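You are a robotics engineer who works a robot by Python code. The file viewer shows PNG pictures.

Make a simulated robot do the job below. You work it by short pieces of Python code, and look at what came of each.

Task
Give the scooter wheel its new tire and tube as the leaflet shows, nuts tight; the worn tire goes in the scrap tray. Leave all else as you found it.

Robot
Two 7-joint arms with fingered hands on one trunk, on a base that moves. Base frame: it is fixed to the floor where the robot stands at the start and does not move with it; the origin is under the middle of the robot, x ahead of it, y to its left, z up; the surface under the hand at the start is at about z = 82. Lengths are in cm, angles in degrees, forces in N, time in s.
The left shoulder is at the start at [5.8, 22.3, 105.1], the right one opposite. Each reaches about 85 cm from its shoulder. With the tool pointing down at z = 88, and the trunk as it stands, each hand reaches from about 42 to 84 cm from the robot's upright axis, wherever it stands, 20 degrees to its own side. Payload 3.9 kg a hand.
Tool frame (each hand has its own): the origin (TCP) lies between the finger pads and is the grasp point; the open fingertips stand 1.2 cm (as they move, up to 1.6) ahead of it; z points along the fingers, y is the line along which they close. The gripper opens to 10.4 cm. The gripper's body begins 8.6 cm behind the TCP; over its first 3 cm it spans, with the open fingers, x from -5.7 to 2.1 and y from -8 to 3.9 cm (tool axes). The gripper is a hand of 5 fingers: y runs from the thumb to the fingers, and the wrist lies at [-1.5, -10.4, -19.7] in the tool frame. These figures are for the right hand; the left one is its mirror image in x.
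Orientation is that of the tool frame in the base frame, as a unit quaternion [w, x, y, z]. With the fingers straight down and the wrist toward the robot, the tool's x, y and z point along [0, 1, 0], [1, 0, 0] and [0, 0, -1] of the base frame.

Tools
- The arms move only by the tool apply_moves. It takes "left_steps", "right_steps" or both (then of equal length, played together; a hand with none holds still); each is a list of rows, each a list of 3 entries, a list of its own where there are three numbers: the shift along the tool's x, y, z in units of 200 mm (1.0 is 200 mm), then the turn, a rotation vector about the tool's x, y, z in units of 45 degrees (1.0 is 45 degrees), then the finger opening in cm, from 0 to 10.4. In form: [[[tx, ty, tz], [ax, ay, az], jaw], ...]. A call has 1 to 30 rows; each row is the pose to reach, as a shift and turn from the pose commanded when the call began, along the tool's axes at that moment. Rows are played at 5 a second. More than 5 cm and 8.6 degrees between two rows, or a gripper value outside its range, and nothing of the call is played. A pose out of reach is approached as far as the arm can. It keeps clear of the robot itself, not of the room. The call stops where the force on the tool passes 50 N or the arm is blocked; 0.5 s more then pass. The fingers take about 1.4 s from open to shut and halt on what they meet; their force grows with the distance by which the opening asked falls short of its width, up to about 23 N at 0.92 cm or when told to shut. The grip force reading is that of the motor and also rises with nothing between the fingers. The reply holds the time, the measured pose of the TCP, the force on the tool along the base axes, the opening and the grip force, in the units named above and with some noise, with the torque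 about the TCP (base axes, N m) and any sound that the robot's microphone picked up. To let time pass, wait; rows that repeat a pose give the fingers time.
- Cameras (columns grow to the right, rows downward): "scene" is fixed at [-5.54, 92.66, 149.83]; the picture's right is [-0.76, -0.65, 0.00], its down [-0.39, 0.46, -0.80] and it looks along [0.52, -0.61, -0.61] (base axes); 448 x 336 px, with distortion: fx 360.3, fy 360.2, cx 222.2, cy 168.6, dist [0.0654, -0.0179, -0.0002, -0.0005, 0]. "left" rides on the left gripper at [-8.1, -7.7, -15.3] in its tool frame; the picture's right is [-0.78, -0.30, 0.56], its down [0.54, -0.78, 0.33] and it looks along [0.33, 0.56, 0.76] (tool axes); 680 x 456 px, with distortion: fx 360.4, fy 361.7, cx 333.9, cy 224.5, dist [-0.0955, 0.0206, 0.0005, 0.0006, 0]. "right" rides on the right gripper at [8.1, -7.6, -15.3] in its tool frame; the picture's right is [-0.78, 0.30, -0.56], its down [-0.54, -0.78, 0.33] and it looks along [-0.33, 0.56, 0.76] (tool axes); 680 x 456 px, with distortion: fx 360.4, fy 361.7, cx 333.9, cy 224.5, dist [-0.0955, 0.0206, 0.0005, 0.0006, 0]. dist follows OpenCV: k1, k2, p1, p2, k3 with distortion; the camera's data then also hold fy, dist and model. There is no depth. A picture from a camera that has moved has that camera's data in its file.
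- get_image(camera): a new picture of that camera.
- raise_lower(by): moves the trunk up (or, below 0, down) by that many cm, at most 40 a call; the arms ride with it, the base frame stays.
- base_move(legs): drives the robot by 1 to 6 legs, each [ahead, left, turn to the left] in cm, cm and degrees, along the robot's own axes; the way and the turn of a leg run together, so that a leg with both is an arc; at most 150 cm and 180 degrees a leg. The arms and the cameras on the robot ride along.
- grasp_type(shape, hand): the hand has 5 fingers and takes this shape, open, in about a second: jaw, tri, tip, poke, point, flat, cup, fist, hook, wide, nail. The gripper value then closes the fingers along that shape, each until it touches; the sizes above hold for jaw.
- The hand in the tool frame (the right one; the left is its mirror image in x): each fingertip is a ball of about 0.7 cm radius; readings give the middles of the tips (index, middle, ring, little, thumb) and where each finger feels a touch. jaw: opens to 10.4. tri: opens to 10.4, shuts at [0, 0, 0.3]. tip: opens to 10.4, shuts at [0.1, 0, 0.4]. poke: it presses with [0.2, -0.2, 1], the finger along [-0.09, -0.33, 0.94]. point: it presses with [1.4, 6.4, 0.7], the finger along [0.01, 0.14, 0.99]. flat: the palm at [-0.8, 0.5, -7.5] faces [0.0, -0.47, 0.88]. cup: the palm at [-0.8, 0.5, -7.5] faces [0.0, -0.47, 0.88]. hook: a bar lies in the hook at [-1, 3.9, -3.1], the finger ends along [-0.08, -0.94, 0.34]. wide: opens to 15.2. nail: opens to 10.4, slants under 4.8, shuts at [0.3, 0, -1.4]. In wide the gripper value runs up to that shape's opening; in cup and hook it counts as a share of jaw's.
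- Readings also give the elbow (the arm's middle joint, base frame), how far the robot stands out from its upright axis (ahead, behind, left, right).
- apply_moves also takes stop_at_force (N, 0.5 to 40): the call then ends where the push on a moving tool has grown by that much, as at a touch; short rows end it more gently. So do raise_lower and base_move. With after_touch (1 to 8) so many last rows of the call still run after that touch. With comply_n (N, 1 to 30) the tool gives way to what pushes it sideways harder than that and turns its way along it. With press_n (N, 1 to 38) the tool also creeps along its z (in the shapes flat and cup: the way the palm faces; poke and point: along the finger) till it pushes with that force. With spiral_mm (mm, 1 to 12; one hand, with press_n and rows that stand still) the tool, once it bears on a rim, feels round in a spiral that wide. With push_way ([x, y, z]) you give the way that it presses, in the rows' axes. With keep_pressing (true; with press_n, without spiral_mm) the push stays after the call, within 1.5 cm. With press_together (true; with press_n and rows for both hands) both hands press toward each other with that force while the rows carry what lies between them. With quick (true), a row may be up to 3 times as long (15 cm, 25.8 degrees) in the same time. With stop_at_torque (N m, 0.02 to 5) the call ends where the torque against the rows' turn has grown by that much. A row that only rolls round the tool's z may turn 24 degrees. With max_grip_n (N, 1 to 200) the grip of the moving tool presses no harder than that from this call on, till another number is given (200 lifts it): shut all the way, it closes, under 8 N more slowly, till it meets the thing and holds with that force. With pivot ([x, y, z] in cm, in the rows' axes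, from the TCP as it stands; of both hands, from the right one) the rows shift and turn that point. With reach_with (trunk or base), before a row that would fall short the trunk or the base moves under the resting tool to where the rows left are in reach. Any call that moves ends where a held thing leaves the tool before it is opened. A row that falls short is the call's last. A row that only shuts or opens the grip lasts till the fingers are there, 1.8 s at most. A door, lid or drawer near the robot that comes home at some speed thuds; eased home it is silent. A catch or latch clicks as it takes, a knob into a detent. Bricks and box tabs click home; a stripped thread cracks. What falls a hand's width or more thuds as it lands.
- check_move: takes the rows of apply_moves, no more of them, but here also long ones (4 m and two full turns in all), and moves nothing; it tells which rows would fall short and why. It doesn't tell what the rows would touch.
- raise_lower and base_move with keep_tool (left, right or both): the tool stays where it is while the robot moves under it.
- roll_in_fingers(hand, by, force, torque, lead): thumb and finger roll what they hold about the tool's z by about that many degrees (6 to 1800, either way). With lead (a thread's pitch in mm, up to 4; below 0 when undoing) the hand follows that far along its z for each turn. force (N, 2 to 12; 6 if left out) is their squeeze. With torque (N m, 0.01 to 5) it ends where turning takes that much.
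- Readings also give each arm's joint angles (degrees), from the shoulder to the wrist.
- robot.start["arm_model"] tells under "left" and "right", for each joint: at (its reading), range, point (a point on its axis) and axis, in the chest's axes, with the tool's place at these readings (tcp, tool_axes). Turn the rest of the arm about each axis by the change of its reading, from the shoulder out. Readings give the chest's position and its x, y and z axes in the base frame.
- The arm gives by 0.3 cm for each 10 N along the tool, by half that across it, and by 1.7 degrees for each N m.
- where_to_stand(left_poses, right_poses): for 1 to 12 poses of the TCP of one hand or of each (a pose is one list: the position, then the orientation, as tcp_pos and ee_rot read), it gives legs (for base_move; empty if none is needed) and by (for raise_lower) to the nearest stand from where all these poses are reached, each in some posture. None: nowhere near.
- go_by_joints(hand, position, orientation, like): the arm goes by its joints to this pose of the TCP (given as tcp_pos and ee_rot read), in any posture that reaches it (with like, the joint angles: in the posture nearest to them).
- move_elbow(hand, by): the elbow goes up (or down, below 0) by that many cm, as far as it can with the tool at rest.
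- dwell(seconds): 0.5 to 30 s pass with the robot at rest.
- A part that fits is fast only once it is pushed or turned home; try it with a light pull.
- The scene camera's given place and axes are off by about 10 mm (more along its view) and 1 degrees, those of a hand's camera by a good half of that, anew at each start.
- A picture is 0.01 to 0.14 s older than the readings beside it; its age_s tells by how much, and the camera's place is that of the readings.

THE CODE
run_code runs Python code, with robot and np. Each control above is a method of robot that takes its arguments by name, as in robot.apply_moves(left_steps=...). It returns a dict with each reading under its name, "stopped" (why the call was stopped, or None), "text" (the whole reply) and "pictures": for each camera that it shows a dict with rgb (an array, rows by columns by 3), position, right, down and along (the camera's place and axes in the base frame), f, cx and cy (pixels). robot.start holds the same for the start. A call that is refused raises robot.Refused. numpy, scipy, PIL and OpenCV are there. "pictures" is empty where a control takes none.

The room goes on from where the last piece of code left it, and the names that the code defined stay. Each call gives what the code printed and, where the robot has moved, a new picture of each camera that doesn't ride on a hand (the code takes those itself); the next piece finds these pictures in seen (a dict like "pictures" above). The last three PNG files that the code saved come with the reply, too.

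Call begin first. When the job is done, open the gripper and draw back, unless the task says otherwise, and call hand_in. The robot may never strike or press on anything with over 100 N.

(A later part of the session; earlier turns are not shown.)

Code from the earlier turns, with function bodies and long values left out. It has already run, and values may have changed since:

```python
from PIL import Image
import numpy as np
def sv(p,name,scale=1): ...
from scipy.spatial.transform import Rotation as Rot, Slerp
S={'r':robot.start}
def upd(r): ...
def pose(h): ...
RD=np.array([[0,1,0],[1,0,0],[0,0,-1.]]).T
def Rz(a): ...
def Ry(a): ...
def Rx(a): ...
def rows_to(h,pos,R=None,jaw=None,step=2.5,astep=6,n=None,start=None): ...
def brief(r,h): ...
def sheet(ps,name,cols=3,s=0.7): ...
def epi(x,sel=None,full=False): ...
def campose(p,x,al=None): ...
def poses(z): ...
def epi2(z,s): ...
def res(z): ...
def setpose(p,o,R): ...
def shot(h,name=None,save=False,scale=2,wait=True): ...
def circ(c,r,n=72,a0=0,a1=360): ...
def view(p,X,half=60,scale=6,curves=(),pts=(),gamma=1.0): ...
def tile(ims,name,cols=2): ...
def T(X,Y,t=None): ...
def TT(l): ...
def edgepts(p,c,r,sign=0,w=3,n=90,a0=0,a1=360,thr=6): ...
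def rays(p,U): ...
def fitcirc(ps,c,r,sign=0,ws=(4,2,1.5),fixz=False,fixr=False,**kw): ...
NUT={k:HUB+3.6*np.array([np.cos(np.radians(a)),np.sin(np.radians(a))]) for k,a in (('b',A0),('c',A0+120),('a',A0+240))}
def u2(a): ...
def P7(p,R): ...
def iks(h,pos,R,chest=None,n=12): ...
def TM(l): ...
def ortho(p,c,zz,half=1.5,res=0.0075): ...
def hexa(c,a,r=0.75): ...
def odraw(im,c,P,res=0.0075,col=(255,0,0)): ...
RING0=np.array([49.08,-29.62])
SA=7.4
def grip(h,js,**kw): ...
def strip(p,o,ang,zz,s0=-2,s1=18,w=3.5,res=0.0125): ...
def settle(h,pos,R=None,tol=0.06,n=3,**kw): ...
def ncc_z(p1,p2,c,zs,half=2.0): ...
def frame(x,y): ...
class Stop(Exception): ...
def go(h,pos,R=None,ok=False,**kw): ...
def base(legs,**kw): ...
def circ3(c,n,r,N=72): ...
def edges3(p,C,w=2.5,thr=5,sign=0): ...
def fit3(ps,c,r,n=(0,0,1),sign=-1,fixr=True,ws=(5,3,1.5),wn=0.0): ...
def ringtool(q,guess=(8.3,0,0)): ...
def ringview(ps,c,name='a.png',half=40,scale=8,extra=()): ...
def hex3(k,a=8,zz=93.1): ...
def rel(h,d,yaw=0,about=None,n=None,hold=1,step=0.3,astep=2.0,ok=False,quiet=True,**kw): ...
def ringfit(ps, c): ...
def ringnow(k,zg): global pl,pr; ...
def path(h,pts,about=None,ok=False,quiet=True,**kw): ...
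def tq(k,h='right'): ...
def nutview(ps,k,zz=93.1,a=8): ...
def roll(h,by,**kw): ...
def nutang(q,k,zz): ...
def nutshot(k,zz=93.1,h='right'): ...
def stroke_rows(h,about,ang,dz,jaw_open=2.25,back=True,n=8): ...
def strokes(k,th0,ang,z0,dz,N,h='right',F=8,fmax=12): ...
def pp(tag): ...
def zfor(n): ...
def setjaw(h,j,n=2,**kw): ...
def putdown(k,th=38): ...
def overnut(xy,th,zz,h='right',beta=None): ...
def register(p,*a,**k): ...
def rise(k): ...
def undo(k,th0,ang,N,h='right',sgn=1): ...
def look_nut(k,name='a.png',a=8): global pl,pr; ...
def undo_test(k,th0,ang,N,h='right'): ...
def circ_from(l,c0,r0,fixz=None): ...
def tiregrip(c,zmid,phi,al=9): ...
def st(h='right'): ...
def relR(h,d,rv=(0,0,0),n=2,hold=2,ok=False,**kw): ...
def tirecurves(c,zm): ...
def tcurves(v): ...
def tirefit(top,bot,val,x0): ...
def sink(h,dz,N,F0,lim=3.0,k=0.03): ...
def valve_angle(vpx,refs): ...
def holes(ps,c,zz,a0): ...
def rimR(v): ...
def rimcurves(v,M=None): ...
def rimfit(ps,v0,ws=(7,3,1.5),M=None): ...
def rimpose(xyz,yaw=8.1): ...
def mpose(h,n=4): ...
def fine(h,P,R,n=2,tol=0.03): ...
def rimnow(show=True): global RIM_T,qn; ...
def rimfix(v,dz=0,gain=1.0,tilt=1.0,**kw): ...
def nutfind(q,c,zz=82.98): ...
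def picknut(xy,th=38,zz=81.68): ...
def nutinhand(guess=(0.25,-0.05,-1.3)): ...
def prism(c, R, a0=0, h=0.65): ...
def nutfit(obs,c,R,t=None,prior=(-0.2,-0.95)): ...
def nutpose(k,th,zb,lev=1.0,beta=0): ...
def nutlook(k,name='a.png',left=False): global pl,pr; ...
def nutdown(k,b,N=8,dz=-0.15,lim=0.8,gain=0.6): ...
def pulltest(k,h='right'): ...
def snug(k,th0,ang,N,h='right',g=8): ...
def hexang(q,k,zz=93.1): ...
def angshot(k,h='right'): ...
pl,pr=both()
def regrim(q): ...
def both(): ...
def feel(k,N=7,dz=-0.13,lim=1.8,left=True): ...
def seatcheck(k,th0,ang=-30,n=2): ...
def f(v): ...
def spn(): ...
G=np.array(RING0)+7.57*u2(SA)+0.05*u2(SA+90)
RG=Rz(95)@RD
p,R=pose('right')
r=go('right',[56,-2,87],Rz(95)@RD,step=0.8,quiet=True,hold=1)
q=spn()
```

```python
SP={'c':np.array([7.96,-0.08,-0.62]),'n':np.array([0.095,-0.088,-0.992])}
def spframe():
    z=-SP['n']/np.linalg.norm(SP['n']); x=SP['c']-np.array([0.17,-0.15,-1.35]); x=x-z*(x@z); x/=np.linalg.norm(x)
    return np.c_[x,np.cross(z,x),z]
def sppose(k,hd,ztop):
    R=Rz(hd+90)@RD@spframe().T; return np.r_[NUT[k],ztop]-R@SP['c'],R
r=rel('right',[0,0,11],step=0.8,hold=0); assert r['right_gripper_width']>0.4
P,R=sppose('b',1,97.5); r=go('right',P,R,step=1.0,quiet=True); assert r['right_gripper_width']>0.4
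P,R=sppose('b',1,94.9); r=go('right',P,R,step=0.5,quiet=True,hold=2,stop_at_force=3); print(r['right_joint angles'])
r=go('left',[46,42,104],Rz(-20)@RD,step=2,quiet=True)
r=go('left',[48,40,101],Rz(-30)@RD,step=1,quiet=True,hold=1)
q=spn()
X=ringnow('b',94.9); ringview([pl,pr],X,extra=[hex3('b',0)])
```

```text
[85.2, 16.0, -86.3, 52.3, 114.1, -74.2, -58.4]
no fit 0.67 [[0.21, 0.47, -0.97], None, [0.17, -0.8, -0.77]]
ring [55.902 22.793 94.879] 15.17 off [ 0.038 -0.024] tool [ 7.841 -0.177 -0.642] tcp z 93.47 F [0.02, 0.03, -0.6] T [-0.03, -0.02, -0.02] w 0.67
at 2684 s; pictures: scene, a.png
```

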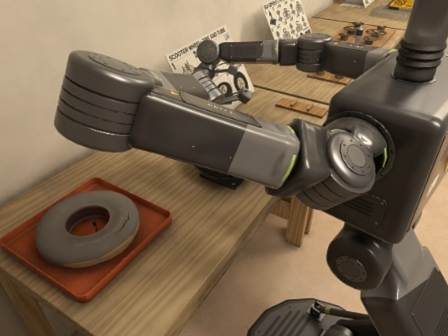

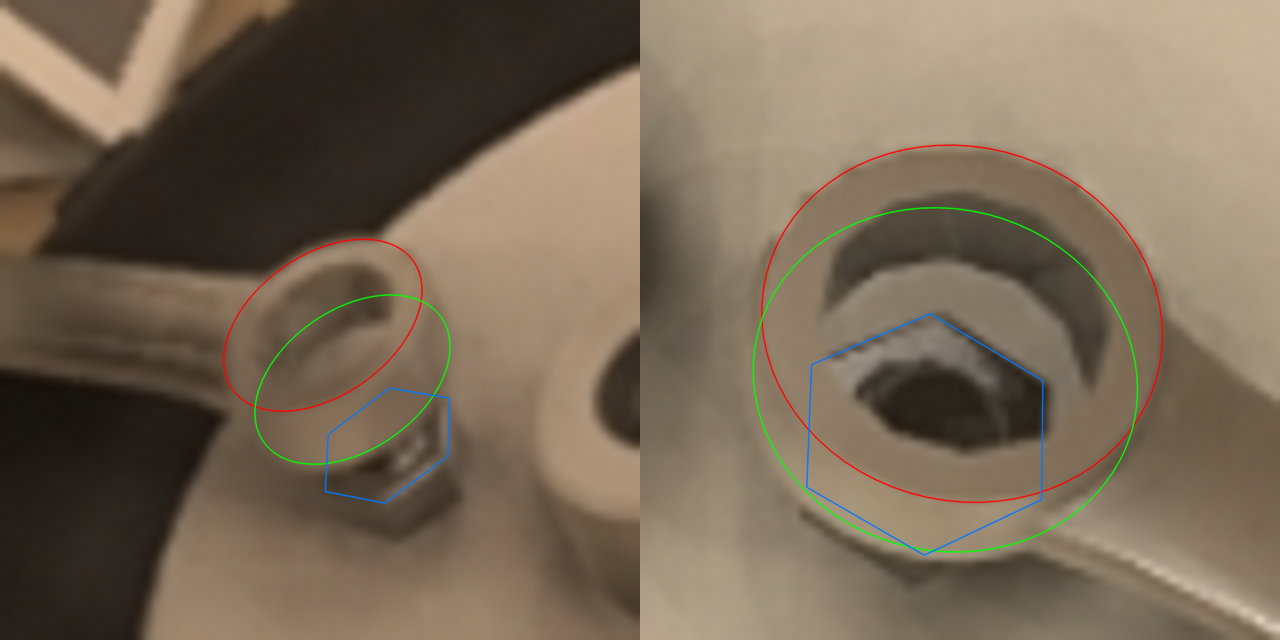

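```python
def ringdown(k,X,zs):
    for z_ in zs:
        rel('right',np.r_[(NUT[k]-X[:2])*0.8,z_-X[2]],n=2,hold=2)
        X=ringnow(k,z_)
    return X
X=ringdown('b',X,[94.35,94.1,93.85]); ringview([pl,pr],X,extra=[hex3('b',0)])
```

```text
ring [55.858 22.826 94.302] 15.76 off [-0.006  0.008] tool [ 7.973 -0.072 -0.641] tcp z 92.89 F [0.22, 0.17, -0.67] T [0.04, 0.05, -0.05] w 0.67
ring [55.905 22.809 94.174] 16.26 off [ 0.041 -0.008] tool [ 7.928 -0.15  -0.64 ] tcp z 92.76 F [0.09, -0.02, -0.7] T [0.02, 0.0, 0.02] w 0.67
ring [55.903 22.84  93.936] 16.87 off [0.039 0.023] tool [ 7.886 -0.115 -0.684] tcp z 92.47 F [0.61, 0.03, -0.74] T [0.01, 0.05, -0.02] w 0.67
at 2688 s; pictures: scene, a.png
```

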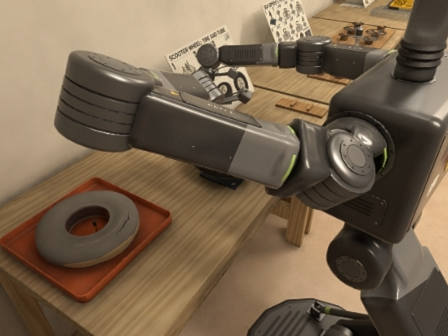

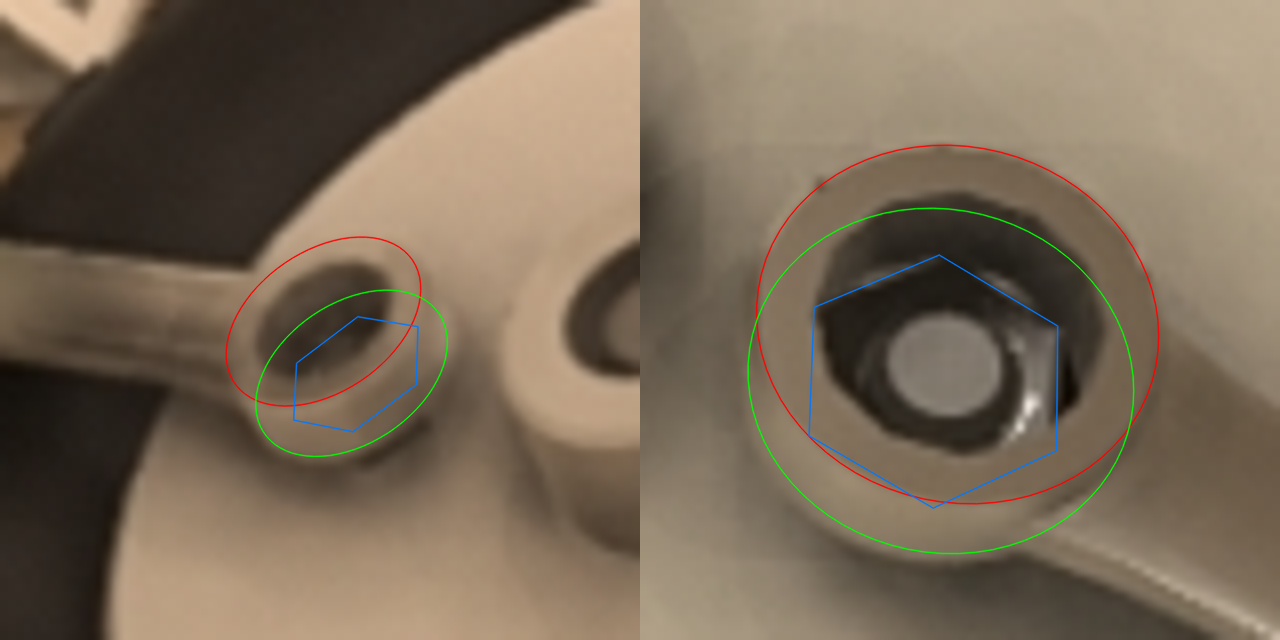

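```python
rel('right',[-0.02,-0.01,-0.2],n=2,hold=2); X=ringnow('b',93.7)
rel('right',[0,0,-0.2],n=2,hold=2); X=ringnow('b',93.55)
ringview([pl,pr],X,extra=[hex3('b',0)])
```

```text
ring [55.902 22.841 93.932] 16.52 off [0.038 0.024] tool [ 7.852 -0.04  -0.925] tcp z 92.22 F [1.69, 0.04, -0.55] T [0.0, 0.04, -0.01] w 0.67
ring [55.93  22.841 93.929] 16.61 off [0.066 0.024] tool [ 7.736 -0.101 -1.029] tcp z 92.12 F [2.23, 0.11, -0.36] T [0.03, 0.03, 0.01] w 0.67
at 2691 s; pictures: scene, a.png
```

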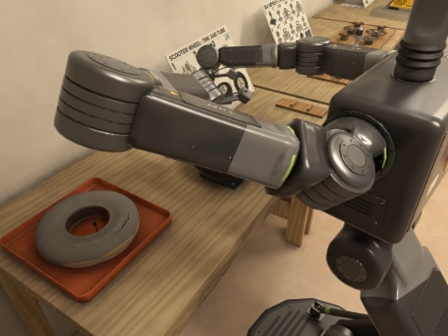

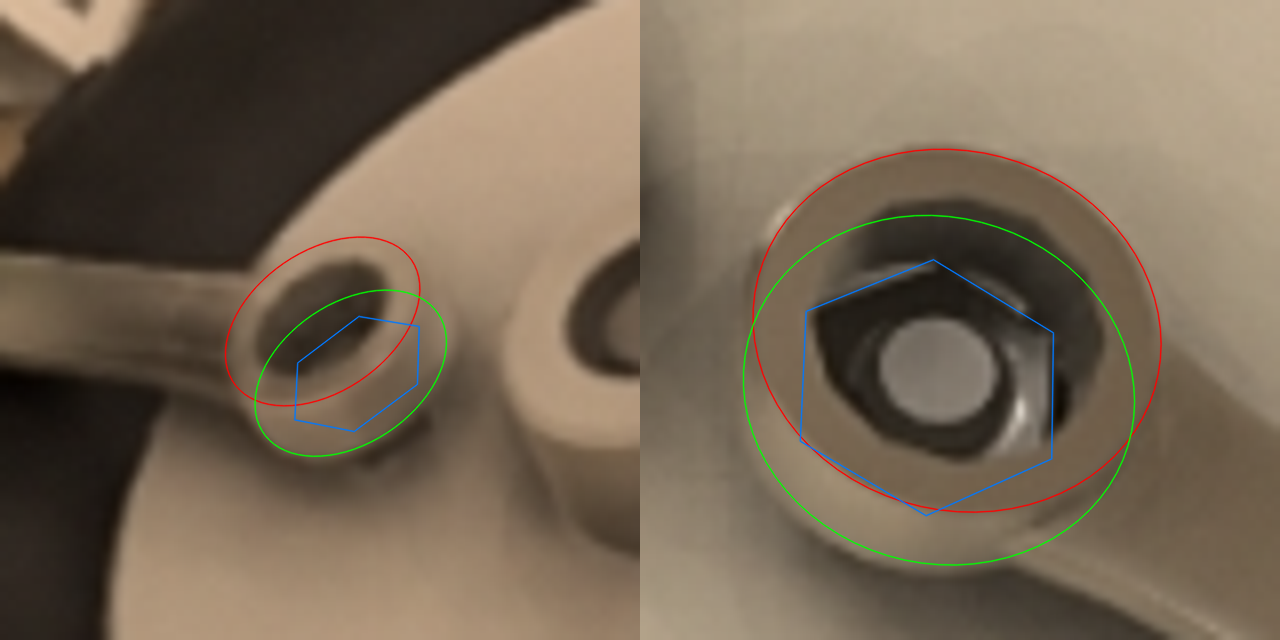

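```python
def wiggle(k,a=0.08,yaw=4,n=16,cyc=2,dz=0):
    pts=[(a*np.sin(2*np.pi*i*cyc*1.5/n),a*np.sin(2*np.pi*i*cyc/n+np.pi)*0.8,dz*i/n,yaw*np.sin(2*np.pi*i/n)) for i in range(1,n+1)]
    pts+=[(0,0,dz,0)]*2
    return path('right',pts,about=NUT[k])
rel('right',[0.09,0,0.0],n=1,hold=2); X=ringnow('b',93.8)
wiggle('b'); X=ringnow('b',93.6)
ringview([pl,pr],X,extra=[hex3('b',0)])
```

```text
ring [55.956 22.831 93.916] 16.7 off [0.092 0.014] tool [ 7.734 -0.106 -1.056] tcp z 92.08 F [0.18, 0.4, -0.42] T [-0.01, 0.02, -0.03] w 0.67
ring [55.885 22.891 93.435] 15.49 off [0.021 0.074] tool [ 7.746 -0.016 -0.508] tcp z 92.15 F [-1.93, -0.53, -0.86] T [0.0, -0.01, 0.01] w 0.67
at 2696 s; pictures: scene, a.png
```

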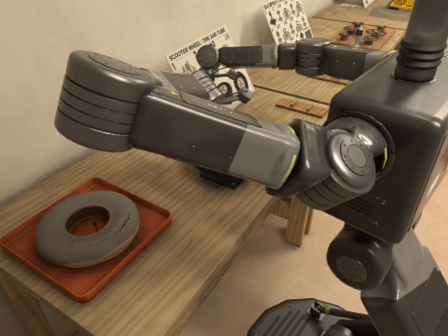

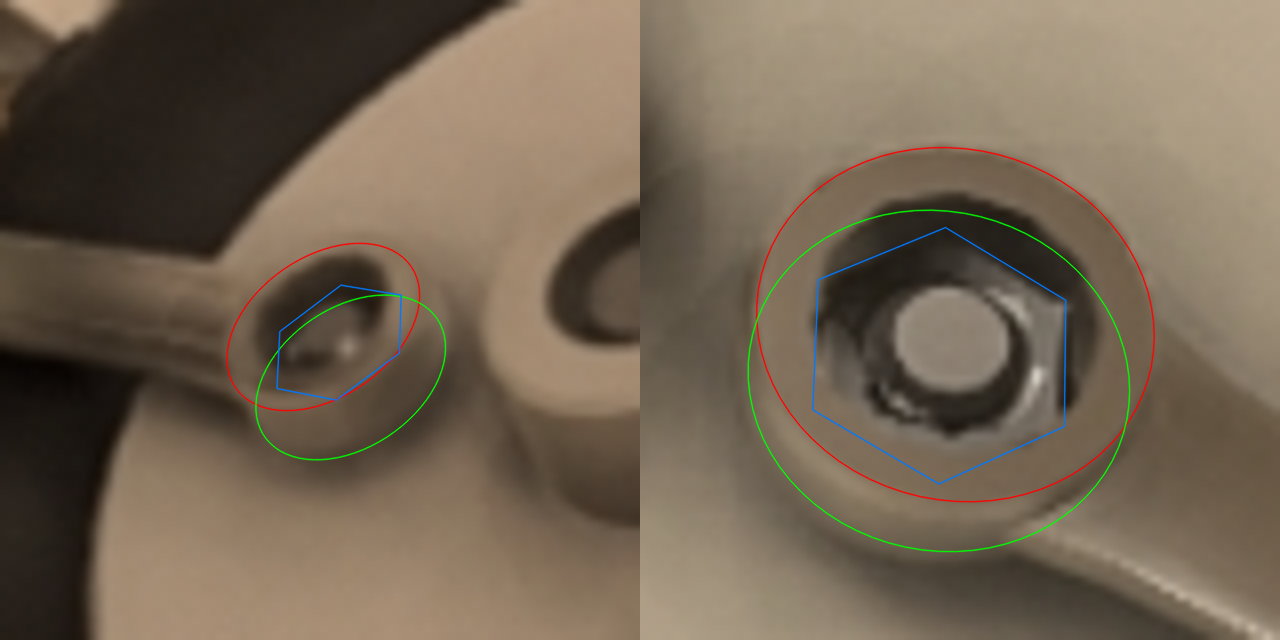

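```python
def tqm(k,h='right'):
    r=S['r']; F=np.array(r[h+'_mean force']); Tq=np.array(r[h+'_wrist_torque']); p,R=pose(h); d=(p[:2]-NUT[k])/100
    hd=np.degrees(np.arctan2(d[1],d[0])); t=Tq[2]+d[0]*F[1]-d[1]*F[0]; e=d/np.linalg.norm(d)
    print('hd %.1f tq %.2f Fr %.1f Fz %.1f Tz %.2f z %.2f'%(hd,t,F[:2]@e,F[2],Tq[2],p[2]),'w',r[h+'_gripper_width'],'gf',r[h+'_gripper_force'],'tips',[r[h+'_fingertips'][i] for i in (0,4)],[l for l in r['text'].split('\n') if 'sound' in l or 'heard' in l])
    return t,F[:2]@e,e
def crank(k,N,da=-4,lim=0.8):
    t,Fr,e=tqm(k)
    for i in range(N):
        rel('right',np.r_[e*np.clip(Fr*0.04,-.1,.1)*(abs(Fr)>0.8),0],yaw=da,about=NUT[k],astep=2,hold=3)
        t,Fr,e=tqm(k)
        if t>lim or S['r']['right_gripper_width']<0.3: break
    return t
crank('b',9,lim=0.5)
X=ringnow('b',93.45); ringview([pl,pr],X,extra=[hex3('b',0)]); sv(pr,'b.png',1.5)
```

```text
hd 1.4 tq -0.03 Fr -1.9 Fz -0.9 Tz 0.01 z 92.15 w 0.67 gf 9.2 tips [[0.31, 1.04, -1.29], [0.15, -1.27, -1.46]] []
hd -2.9 tq -0.01 Fr 0.9 Fz -0.6 Tz -0.01 z 92.05 w 0.68 gf 9.2 tips [[0.31, 1.04, -1.29], [0.15, -1.27, -1.46]] []
hd -7.8 tq 0.03 Fr 1.7 Fz -0.3 Tz -0.02 z 92.13 w 0.68 gf 9.3 tips [[0.31, 1.04, -1.29], [0.15, -1.27, -1.46]] []
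hd -10.5 tq 0.12 Fr -0.6 Fz -0.4 Tz 0.01 z 92.02 w 0.68 gf 9.3 tips [[0.31, 1.04, -1.29], [0.15, -1.27, -1.46]] []
hd -14.2 tq 0.12 Fr -1.7 Fz -0.6 Tz -0.01 z 92.05 w 0.68 gf 9.3 tips [[0.31, 1.04, -1.29], [0.15, -1.27, -1.46]] []
hd -19.3 tq 0.15 Fr 0.8 Fz -0.5 Tz 0.00 z 92.08 w 0.68 gf 8.8 tips [[0.31, 1.04, -1.29], [0.15, -1.27, -1.46]] []
hd -23.1 tq 0.15 Fr -0.1 Fz -0.6 Tz 0.02 z 92.10 w 0.68 gf 8.8 tips [[0.31, 1.04, -1.29], [0.15, -1.27, -1.46]] []
hd -26.5 tq 0.16 Fr 1.2 Fz -0.3 Tz 0.02 z 92.03 w 0.68 gf 8.7 tips [[0.31, 1.04, -1.29], [0.15, -1.27, -1.46]] []
hd -31.1 tq 0.17 Fr -0.0 Fz -0.1 Tz 0.03 z 92.14 w 0.68 gf 8.5 tips [[0.31, 1.04, -1.29], [0.15, -1.27, -1.46]] []
hd -34.3 tq 0.19 Fr -0.6 Fz -0.6 Tz 0.01 z 92.11 w 0.68 gf 9.3 tips [[0.31, 1.04, -1.29], [0.15, -1.27, -1.46]] []
ring [55.908 22.828 93.625] 16.61 off [0.044 0.011] tool [ 7.879 -0.072 -0.71 ] tcp z 92.11 F [0.4, 1.99, 0.14] T [-0.02, 0.01, 0.01] w 0.68
at 2707 s; pictures: scene, a.png, b.png
```

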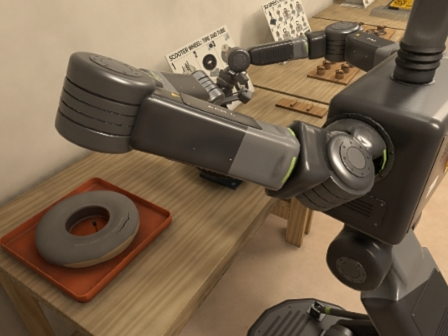

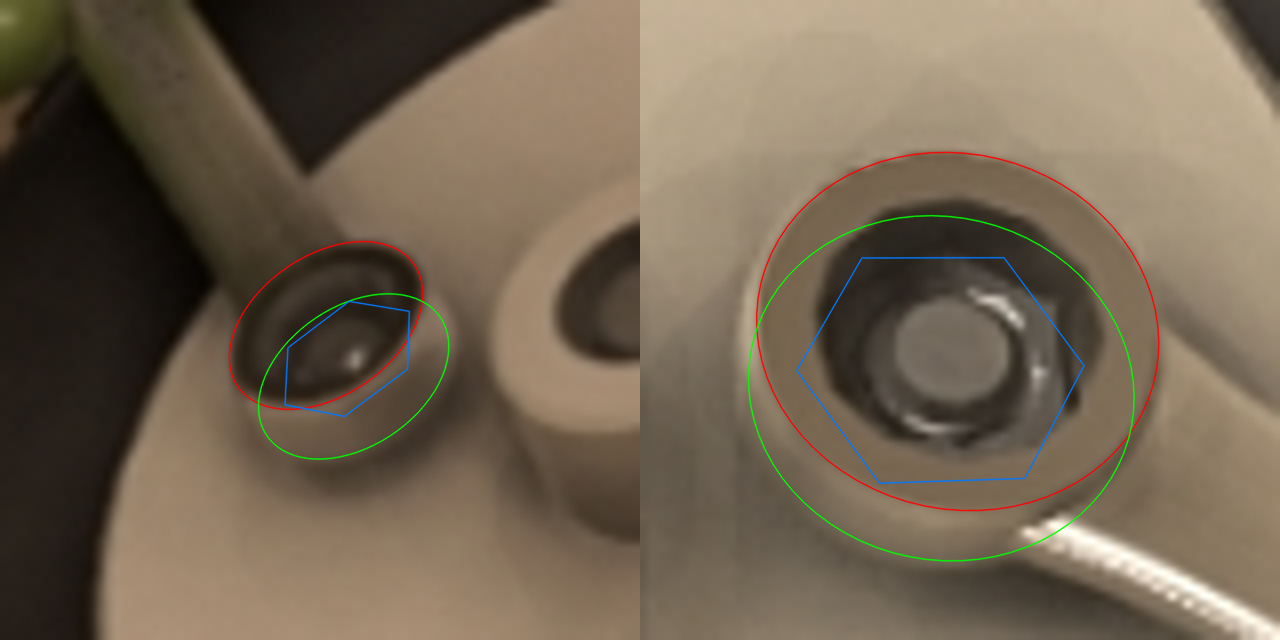

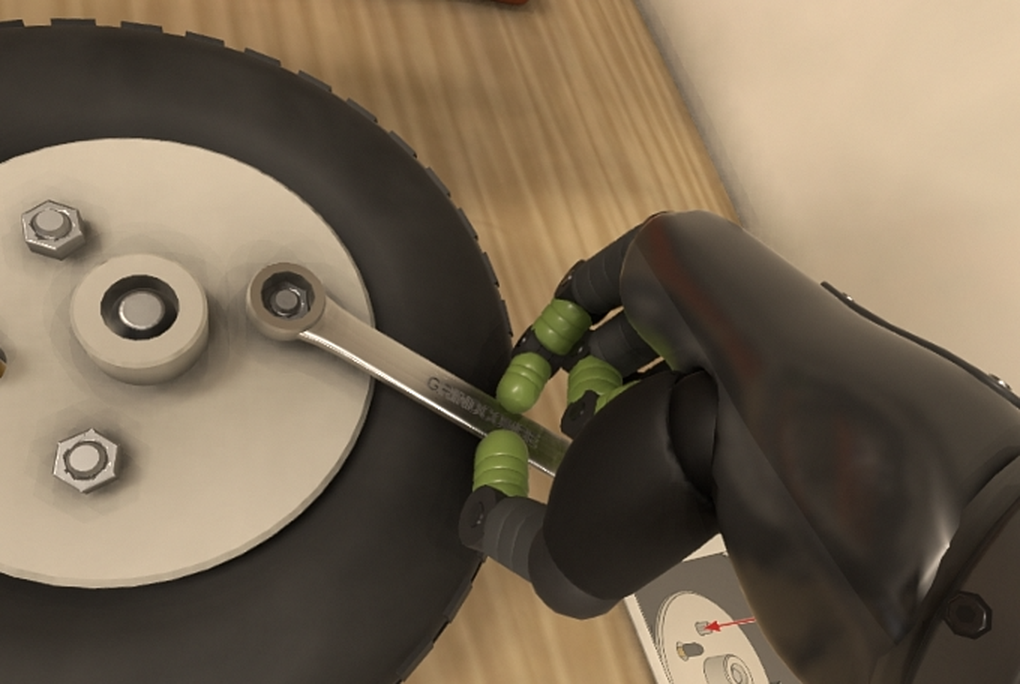

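```python
r=go('left',[47,44,104],Rz(-30)@RD,step=1.5,quiet=True)
rel('right',[0,0,-0.08],n=1,hold=3)
crank('b',9,da=-5,lim=0.6)
X=ringnow('b',93.5); ringview([pl,pr],X,extra=[hex3('b',0)]); sv(pr,'b.png',1.5); print(S['r']['right_joint angles'])
```

```text
hd -35.3 tq 0.17 Fr -0.1 Fz 0.4 Tz -0.01 z 92.01 w 0.68 gf 9.1 tips [[0.31, 1.04, -1.29], [0.15, -1.27, -1.46]] []
hd -39.9 tq 0.21 Fr 0.9 Fz 0.2 Tz -0.01 z 91.91 w 0.64 gf 9.3 tips [[0.46, 1.01, -1.33], [0.31, -1.37, -1.35]] []
hd -43.2 tq 0.18 Fr 0.1 Fz -0.0 Tz -0.03 z 92.01 w 0.63 gf 9.1 tips [[0.46, 1.01, -1.33], [0.31, -1.37, -1.35]] []
hd -49.4 tq 0.22 Fr -0.7 Fz 0.1 Tz 0.00 z 91.95 w 0.63 gf 9.3 tips [[0.46, 1.01, -1.33], [0.31, -1.37, -1.35]] []
hd -54.1 tq 0.25 Fr -0.9 Fz 0.3 Tz 0.00 z 92.14 w 0.63 gf 8.7 tips [[0.46, 1.01, -1.33], [0.31, -1.37, -1.35]] []
hd -58.6 tq 0.25 Fr -0.4 Fz -0.1 Tz -0.01 z 91.97 w 0.63 gf 8.9 tips [[0.46, 1.01, -1.33], [0.31, -1.37, -1.35]] []
hd -63.4 tq 0.29 Fr -1.1 Fz -0.4 Tz 0.00 z 91.94 w 0.63 gf 9.0 tips [[0.46, 1.01, -1.33], [0.31, -1.37, -1.35]] []
hd -68.8 tq 0.29 Fr -0.9 Fz 0.4 Tz -0.04 z 92.14 w 0.63 gf 8.5 tips [[0.46, 1.01, -1.33], [0.31, -1.37, -1.35]] []
hd -72.8 tq 0.38 Fr -1.3 Fz 0.5 Tz 0.04 z 92.07 w 0.63 gf 8.7 tips [[0.46, 1.01, -1.33], [0.31, -1.37, -1.35]] []
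hd -78.3 tq 0.33 Fr -0.7 Fz 0.8 Tz 0.01 z 91.98 w 0.64 gf 9.4 tips [[0.46, 1.01, -1.33], [0.31, -1.37, -1.35]] []
ring [55.875 22.816 93.635] 18.83 off [ 0.011 -0.001] tool [ 8.01  -0.241 -0.858] tcp z 91.98 F [4.17, 1.71, 0.55] T [-0.02, 0.05, -0.01] w 0.64
[93.7, 43.2, -104.5, 108.1, 59.4, -56.0, 67.3]
at 2722 s; pictures: scene, a.png, b.png
```

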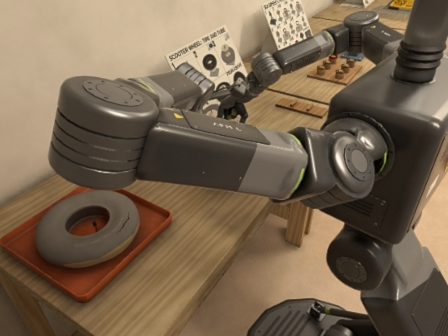

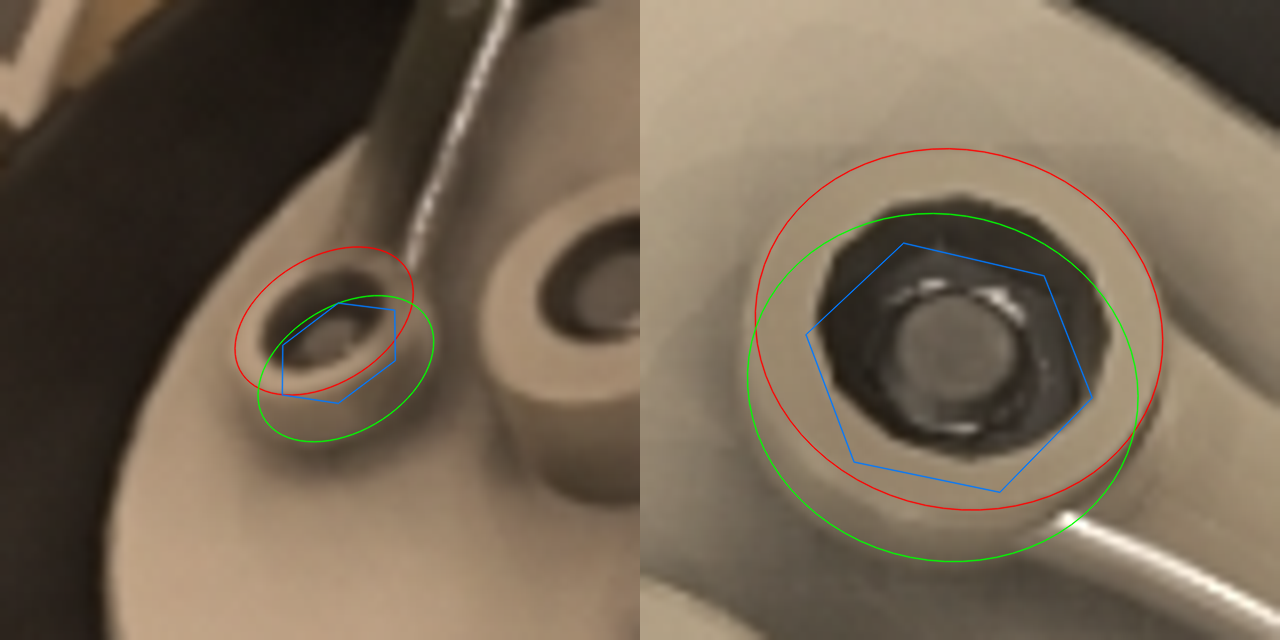

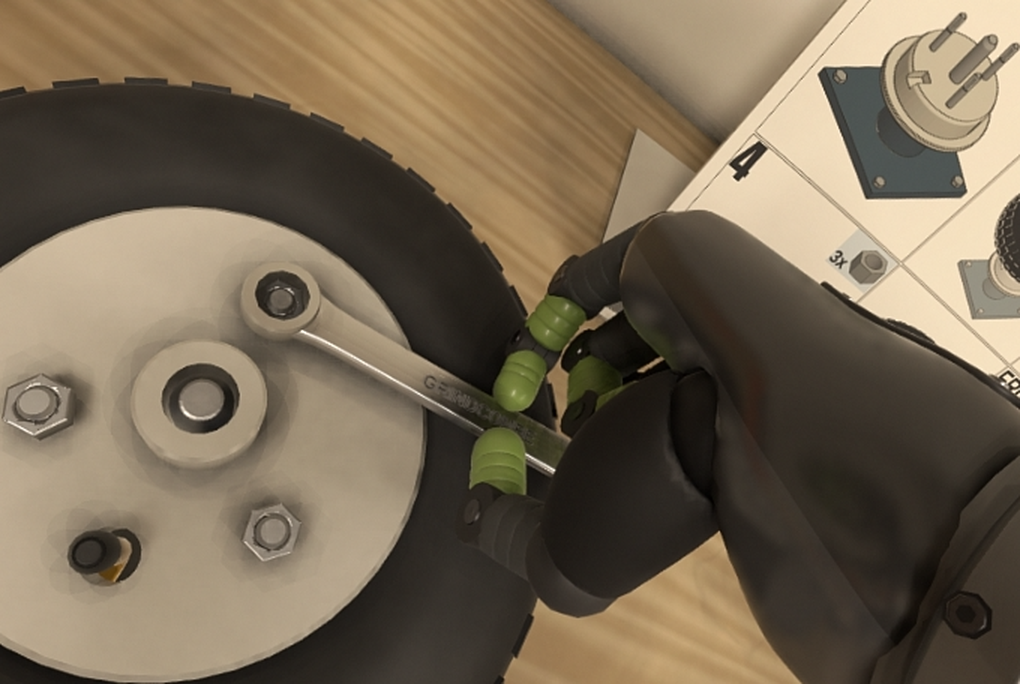

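```python
def ringoff(k,back=5):
    for i in range(4):
        rel('right',[0,0,0],yaw=back if i==0 else 2,about=NUT[k],astep=2,hold=3); t,Fr,e=tqm(k)
        if t<0.05: break
    rel('right',np.r_[e*np.clip(Fr*0.05,-.1,.1),0],yaw=2,about=NUT[k],n=1,hold=1)
    pts=[(0.03*np.sin(i*2.1),0.03*np.cos(i*2.1),0.1*i,1.5*np.sin(i*1.3)) for i in range(1,11)]+[(0,0,1.05,0)]*3
    path('right',pts,about=NUT[k]); X=ringnow(k,94.5)
    return X
X=ringoff('b'); ringview([pl,pr],X,extra=[hex3('b',-11)])
for hd in (-10,-40,-100,-120,-140):
    P,R=sppose('a',hd,93.5); rr=robot.check_move(right_steps=rows_to('right',P,R,None,n=10)); print(hd,rr['text'].split('\n')[0][:260])
```

```text
hd -75.5 tq -0.00 Fr 1.4 Fz -0.4 Tz 0.00 z 91.88 w 0.6 gf 9.4 tips [[0.46, 1.01, -1.33], [0.38, -1.31, -1.4]] []
ring [55.363 22.483 94.87 ] 14.27 off [-0.501 -0.334] tool [ 7.693 -0.613 -1.055] tcp z 93.03 F [-1.4, 1.16, -1.8] T [-0.03, 0.0, 0.01] w 0.72
-10 every row is in reach
-40 every row is in reach
-100 every row is in reach
-120 every row is in reach
-140 every row is in reach
at 2728 s; pictures: scene, a.png
```

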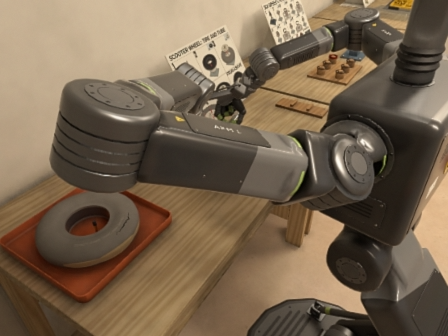

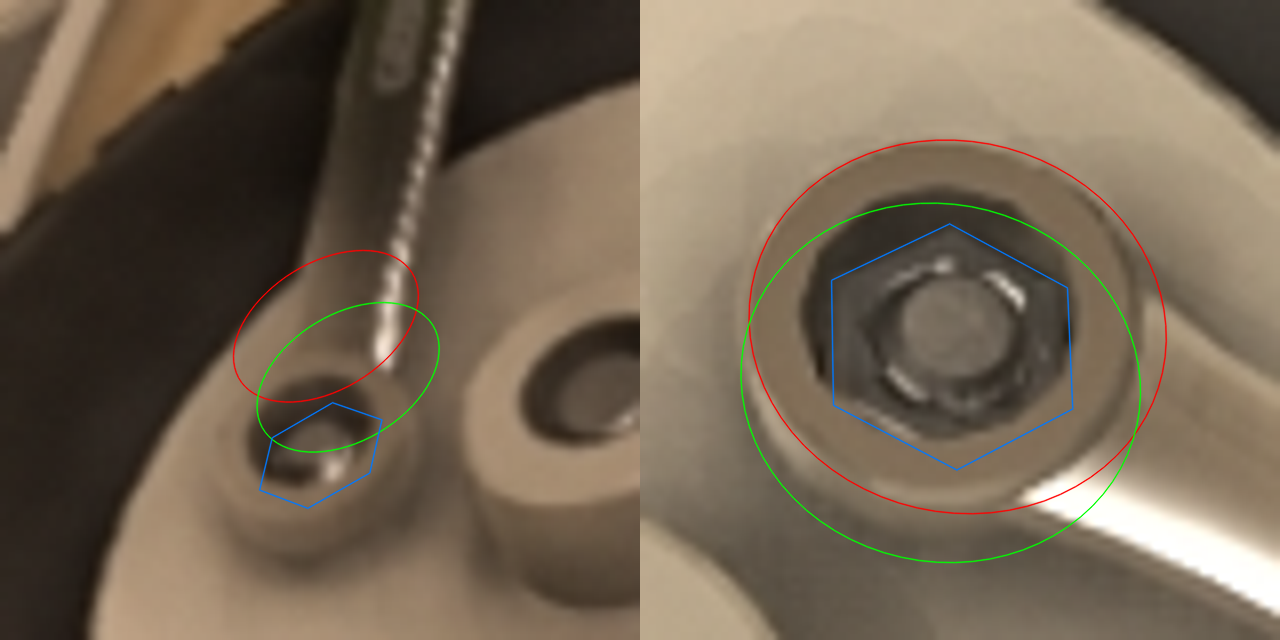

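```python
rel('right',[0,0,-0.8],n=4,hold=4); tqm('b'); X=ringnow('b',93.5)
def nullf(n=3,g=0.05):
    for i in range(n):
        F=np.array(S['r']['right_mean force'])
        if np.linalg.norm(F[:2])<0.6: break
        rel('right',np.r_[np.clip(F[:2]*g,-.12,.12),0],n=1,hold=5)
    print('F',S['r']['right_mean force'])
nullf()
def pinchpath(pts,k):
    """(dx,dy,dz,yaw about the nut,pitch about the pinch axis; + lifts the ring)"""
    h='right'; p0,R0=pose(h); pin=np.array([0.17,-0.15,-0.9]); c0=p0+R0@pin; about=np.r_[NUT[k],c0[2]]; rows=[]
    for q in pts:
        Q=Rz(q[3]); Rk=Q@R0@Ry(q[4]); pk=about+Q@(c0-about)+np.array(q[:3])-Rk@pin
        rows.append([list(R0.T@(pk-p0)/20),list(Rot.from_matrix(R0.T@Rk).as_rotvec(degrees=True)/45),0.0])
    r=upd(robot.apply_moves(right_steps=rows))
    if r['stopped']: brief(r,h); raise Stop(r['stopped'])
    return r
print(Ry(5)@np.array([8,0,0]))
pinchpath([(0,0,0,0,2),(0,0,0,0,4)]+[(0.04*np.sin(i*2.1),0.04*np.cos(i*2.1),0.03*i,2*np.sin(i*1.05),5) for i in range(1,13)]+[(0,0,0.36,0,5)]*4,'b')
X=ringnow('b',94.0); ringview([pl,pr],X,extra=[hex3('b',-11)])
```

```text
hd -72.6 tq 0.02 Fr 1.3 Fz -0.4 Tz 0.03 z 92.35 w 0.69 gf 9.1 tips [[0.29, 1.01, -1.36], [0.48, -1.28, -1.54]] []
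ring [55.757 22.775 93.796] 14.91 off [-0.107 -0.043] tool [ 7.938 -0.196 -0.656] tcp z 92.35 F [0.69, -1.2, -0.26] T [0.04, 0.02, -0.01] w 0.69
F [0.56, 0.47, -0.44]
[ 7.97   0.    -0.697]
ring [55.694 22.752 93.877] 15.71 off [-0.17  -0.066] tool [ 7.891 -0.354  0.15 ] tcp z 92.54 F [-0.07, 0.8, -0.45] T [-0.02, -0.01, -0.01] w 0.59
at 2738 s; pictures: scene, a.png
```

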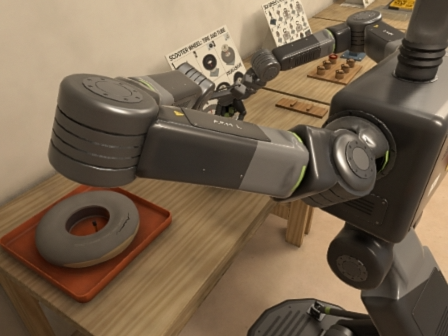

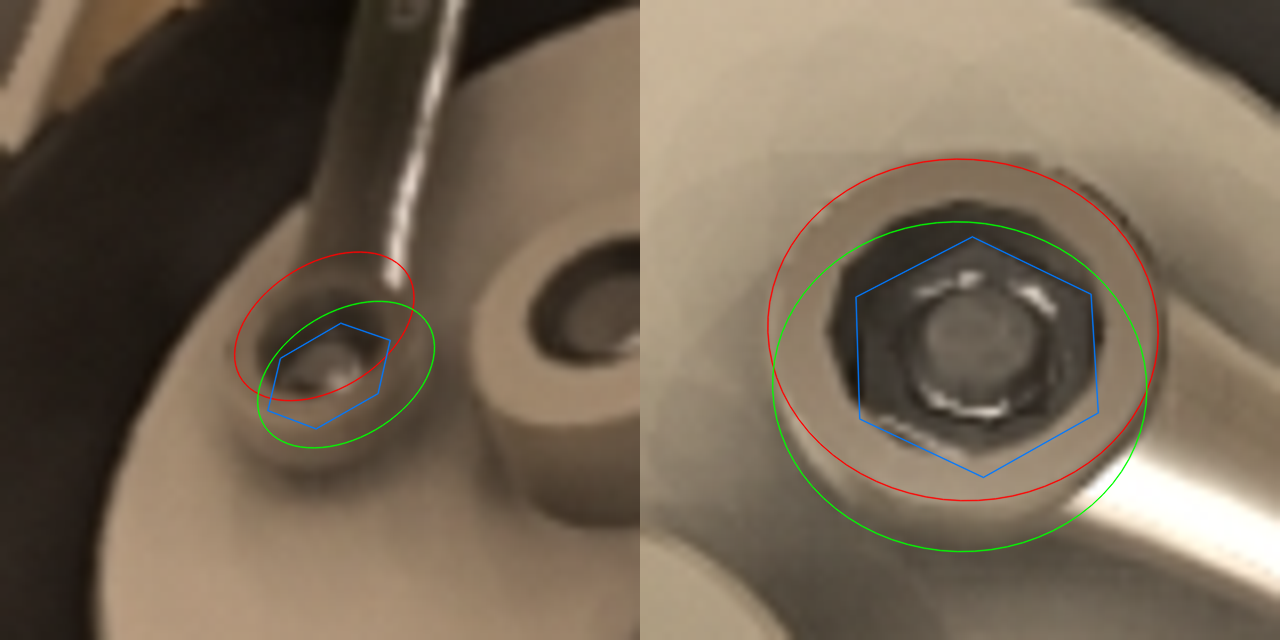

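```python
pinchpath([(0,0,-0.1,0,-2),(0,0,-0.2,0,-4),(0,0,-0.3,0,-5)]+[(0,0,-0.3,0,-5)]*3,'b')
grip('right',[0,0,0],max_grip_n=13); grip('right',[0,0,0],max_grip_n=17)
nullf(); X=ringnow('b',93.45); ringview([pl,pr],X,extra=[hex3('b',-11)]); sheet([pl,pr],'b.png',2,1)
p,R=pose('right'); print('pinch',p+R@np.array([0.17,-0.15,-0.9]),np.degrees(np.arcsin(R[2,:2])))
```

```text
right t 2740.4 pos [58.24, 15.2, 92.21] q [-0.067, 0.59, 0.805, -0.003] F [1.3, 0.4, -1.6] T [0.03, 0.04, -0.03] w 0.57 gf 13.3 stop None
   >> left_mean force: [0.05, 0.17, 0.02]
   >> right_mean force: [0.31, 1.62, -0.7]
   >> right_touch: [[0.46, 0.56, -1.04], -, -, -, [-0.05, -0.84, -0.68]]
   >> right joints allow a turn about the tool's z of: [150.0, -180.0]
   tips [[0.58, 1.04, -1.22], [-0.86, -0.22, -5.77], [-2.57, -0.58, -6.47], [-3.67, -0.57, -6.98], [0.4, -1.19, -1.43]]
right t 2741.1 pos [58.2, 15.25, 92.22] q [-0.067, 0.589, 0.805, -0.003] F [-0.7, 0.9, -0.2] T [0.0, 0.0, 0.0] w 0.44 gf 17.2 stop None
   >> left_mean force: [0.03, -0.12, 0.16]
   >> right_mean force: [0.2, 0.62, -0.26]
   >> right_touch: [[0.23, 0.56, -1.01], -, -, -, [-0.06, -0.74, -0.71]]
   >> right joints allow a turn about the tool's z of: [150.0, -180.0]
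   tips [[0.34, 0.89, -1.3], [-0.86, -0.22, -5.77], [-2.57, -0.58, -6.47], [-3.67, -0.57, -6.98], [0.4, -1.19, -1.43]]
F [0.52, 0.08, -0.3]
ring [55.659 22.744 93.883] 17.18 off [-0.205 -0.073] tool [ 8.111 -0.208 -0.666] tcp z 92.35 F [0.35, -0.52, -0.32] T [0.0, 0.02, 0.03] w 0.44
pinch [58.097 15.207 93.272] [ 6.06  -4.715]
at 2743 s; pictures: scene, a.png, b.png
```

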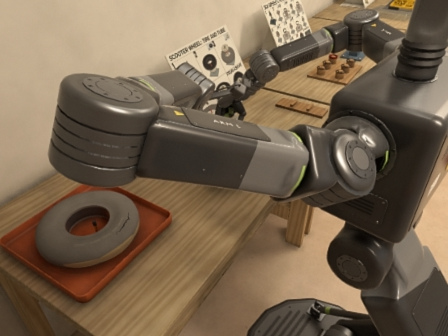

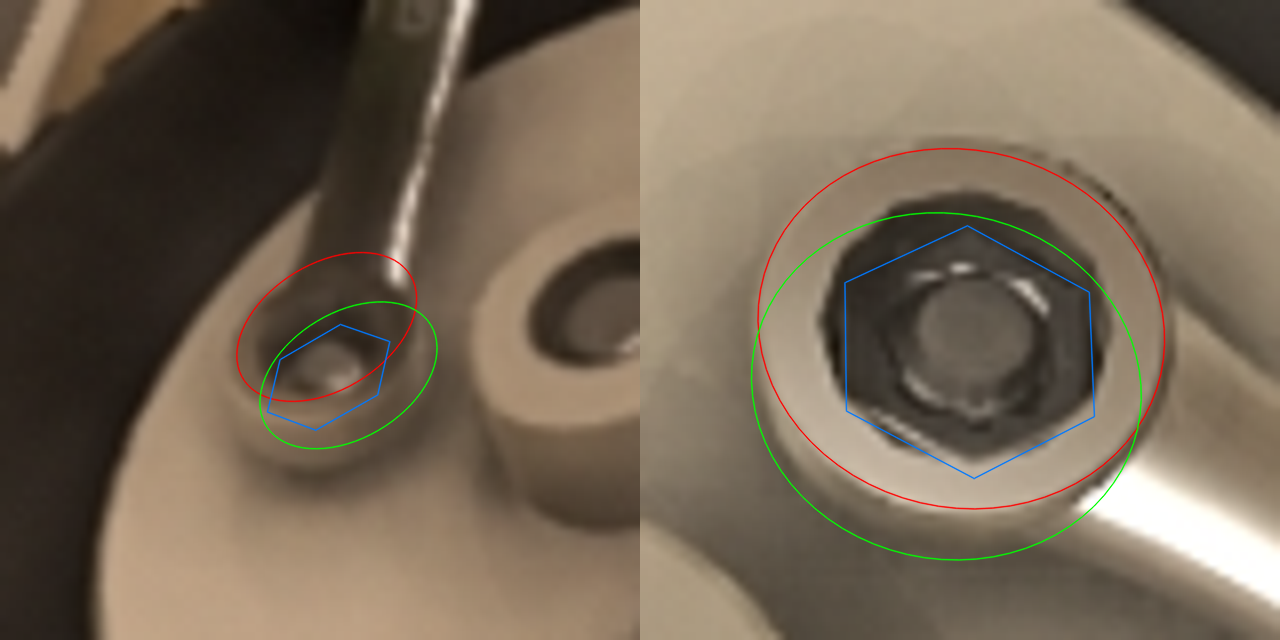

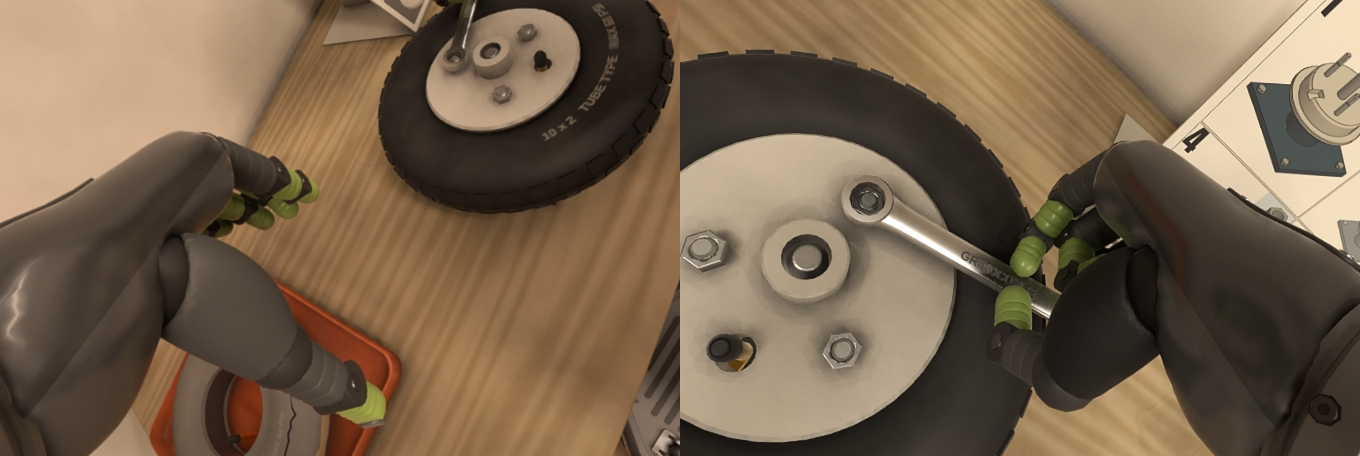

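```python
def ringin(q,c,n=(0,0,1)):
    q=dict(q); q.pop('g',None)
    return fit3([q],np.array(c,float),0.735,n=n,sign=1,ws=(5,2.5,1.5))
c,n,r_,kk,e=ringin(pr,np.r_[NUT['b'],93.5]); print(c,n,np.degrees(np.arccos(n[2])),kk,e)
tp,tR=pr['tcp']; print('tool',tR.T@(c-tp),tR.T@n)
tile([view(q,c,half=40,scale=8,curves=[circ3(c,n,0.735),circ3(c,n,1.02),circ3(c-0.9*n,n,1.02)]) for q in (pl,pr)],'a.png')
```

```text
[55.795 22.829 93.521] [-0.205 -0.048  0.978] 12.144332793171268 74 0.007703493587136012
tool [ 8.113 -0.023 -0.315] [ 0.118 -0.289 -0.95 ]
at 2743 s; pictures: a.png
```

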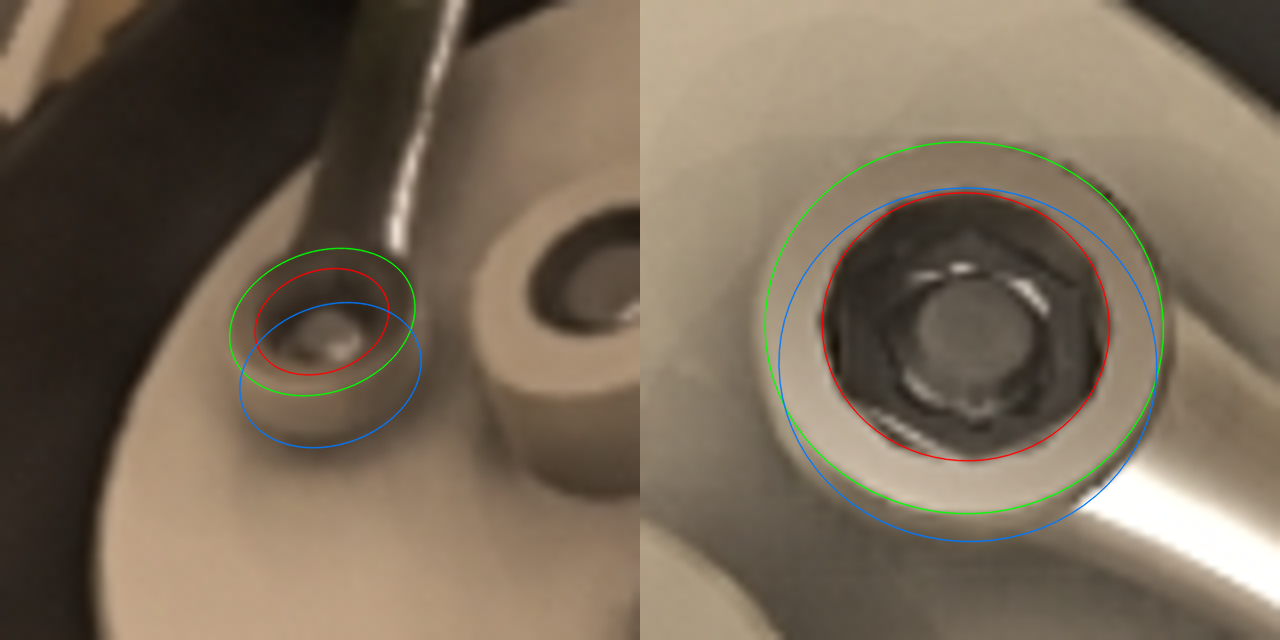

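```python
grip('right',[0,0],max_grip_n=9)
r=rel('right',[0,0,-0.2],n=2,hold=3); st()
for j in (0.9,1.3,1.8,2.3): setjaw('right',j,2)
r=rel('right',[0,0,1.5],step=0.4,hold=1); st()
p,R=pose('right'); r=go('right',p+[0,0,1.5],Rz(17)@RD,step=0.7,quiet=True,hold=1)
pl,pr=both(); c,n,r_,kk,e=ringin(pr,np.r_[NUT['b'],93.4]); print(c,n,np.degrees(np.arccos(n[2])),kk,e)
Image.fromarray(strip(pr,NUT['b'],-73,92.95)).save('a.png'); sheet([pl,pr],'b.png',2,1)
```

```text
right t 2743.8 pos [58.22, 15.36, 92.29] q [-0.067, 0.589, 0.805, -0.002] F [0.0, -1.9, -1.0] T [0.01, 0.03, -0.01] w 0.46 gf 9.3 stop None
   >> left_mean force: [-0.09, 0.12, 0.23]
   >> right_mean force: [0.83, -0.92, -0.42]
   >> right_touch: [[0.27, 0.47, -0.98], -, -, -, [-0.14, -0.8, -0.64]]
   >> right joints allow a turn about the tool's z of: [150.0, -180.0]
   tips [[0.23, 0.78, -1.29], [-0.86, -0.22, -5.77], [-2.57, -0.58, -6.47], [-3.67, -0.57, -6.98], [0.4, -1.19, -1.43]]
[58.18 15.33 92.1 ] F [0.48, -1.13, -0.81] Ttool [ 0.02  0.01 -0.01] w 0.5 gf 9.2 tipz [-1.29, -5.77, -6.47, -6.98, -1.43]
[58.37 15.14 93.62] F [1.0, -0.7, -0.3] Ttool [ 0.03 -0.01  0.  ] w 2.31 gf 0.1 tipz [-1.46, -4.72, -5.5, -6.23, -1.47]
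[ 49.268  19.946 110.308] [0.599 0.696 0.397] 66.60411718928097 5 0.0
at 2751 s; pictures: scene, a.png, b.png
```

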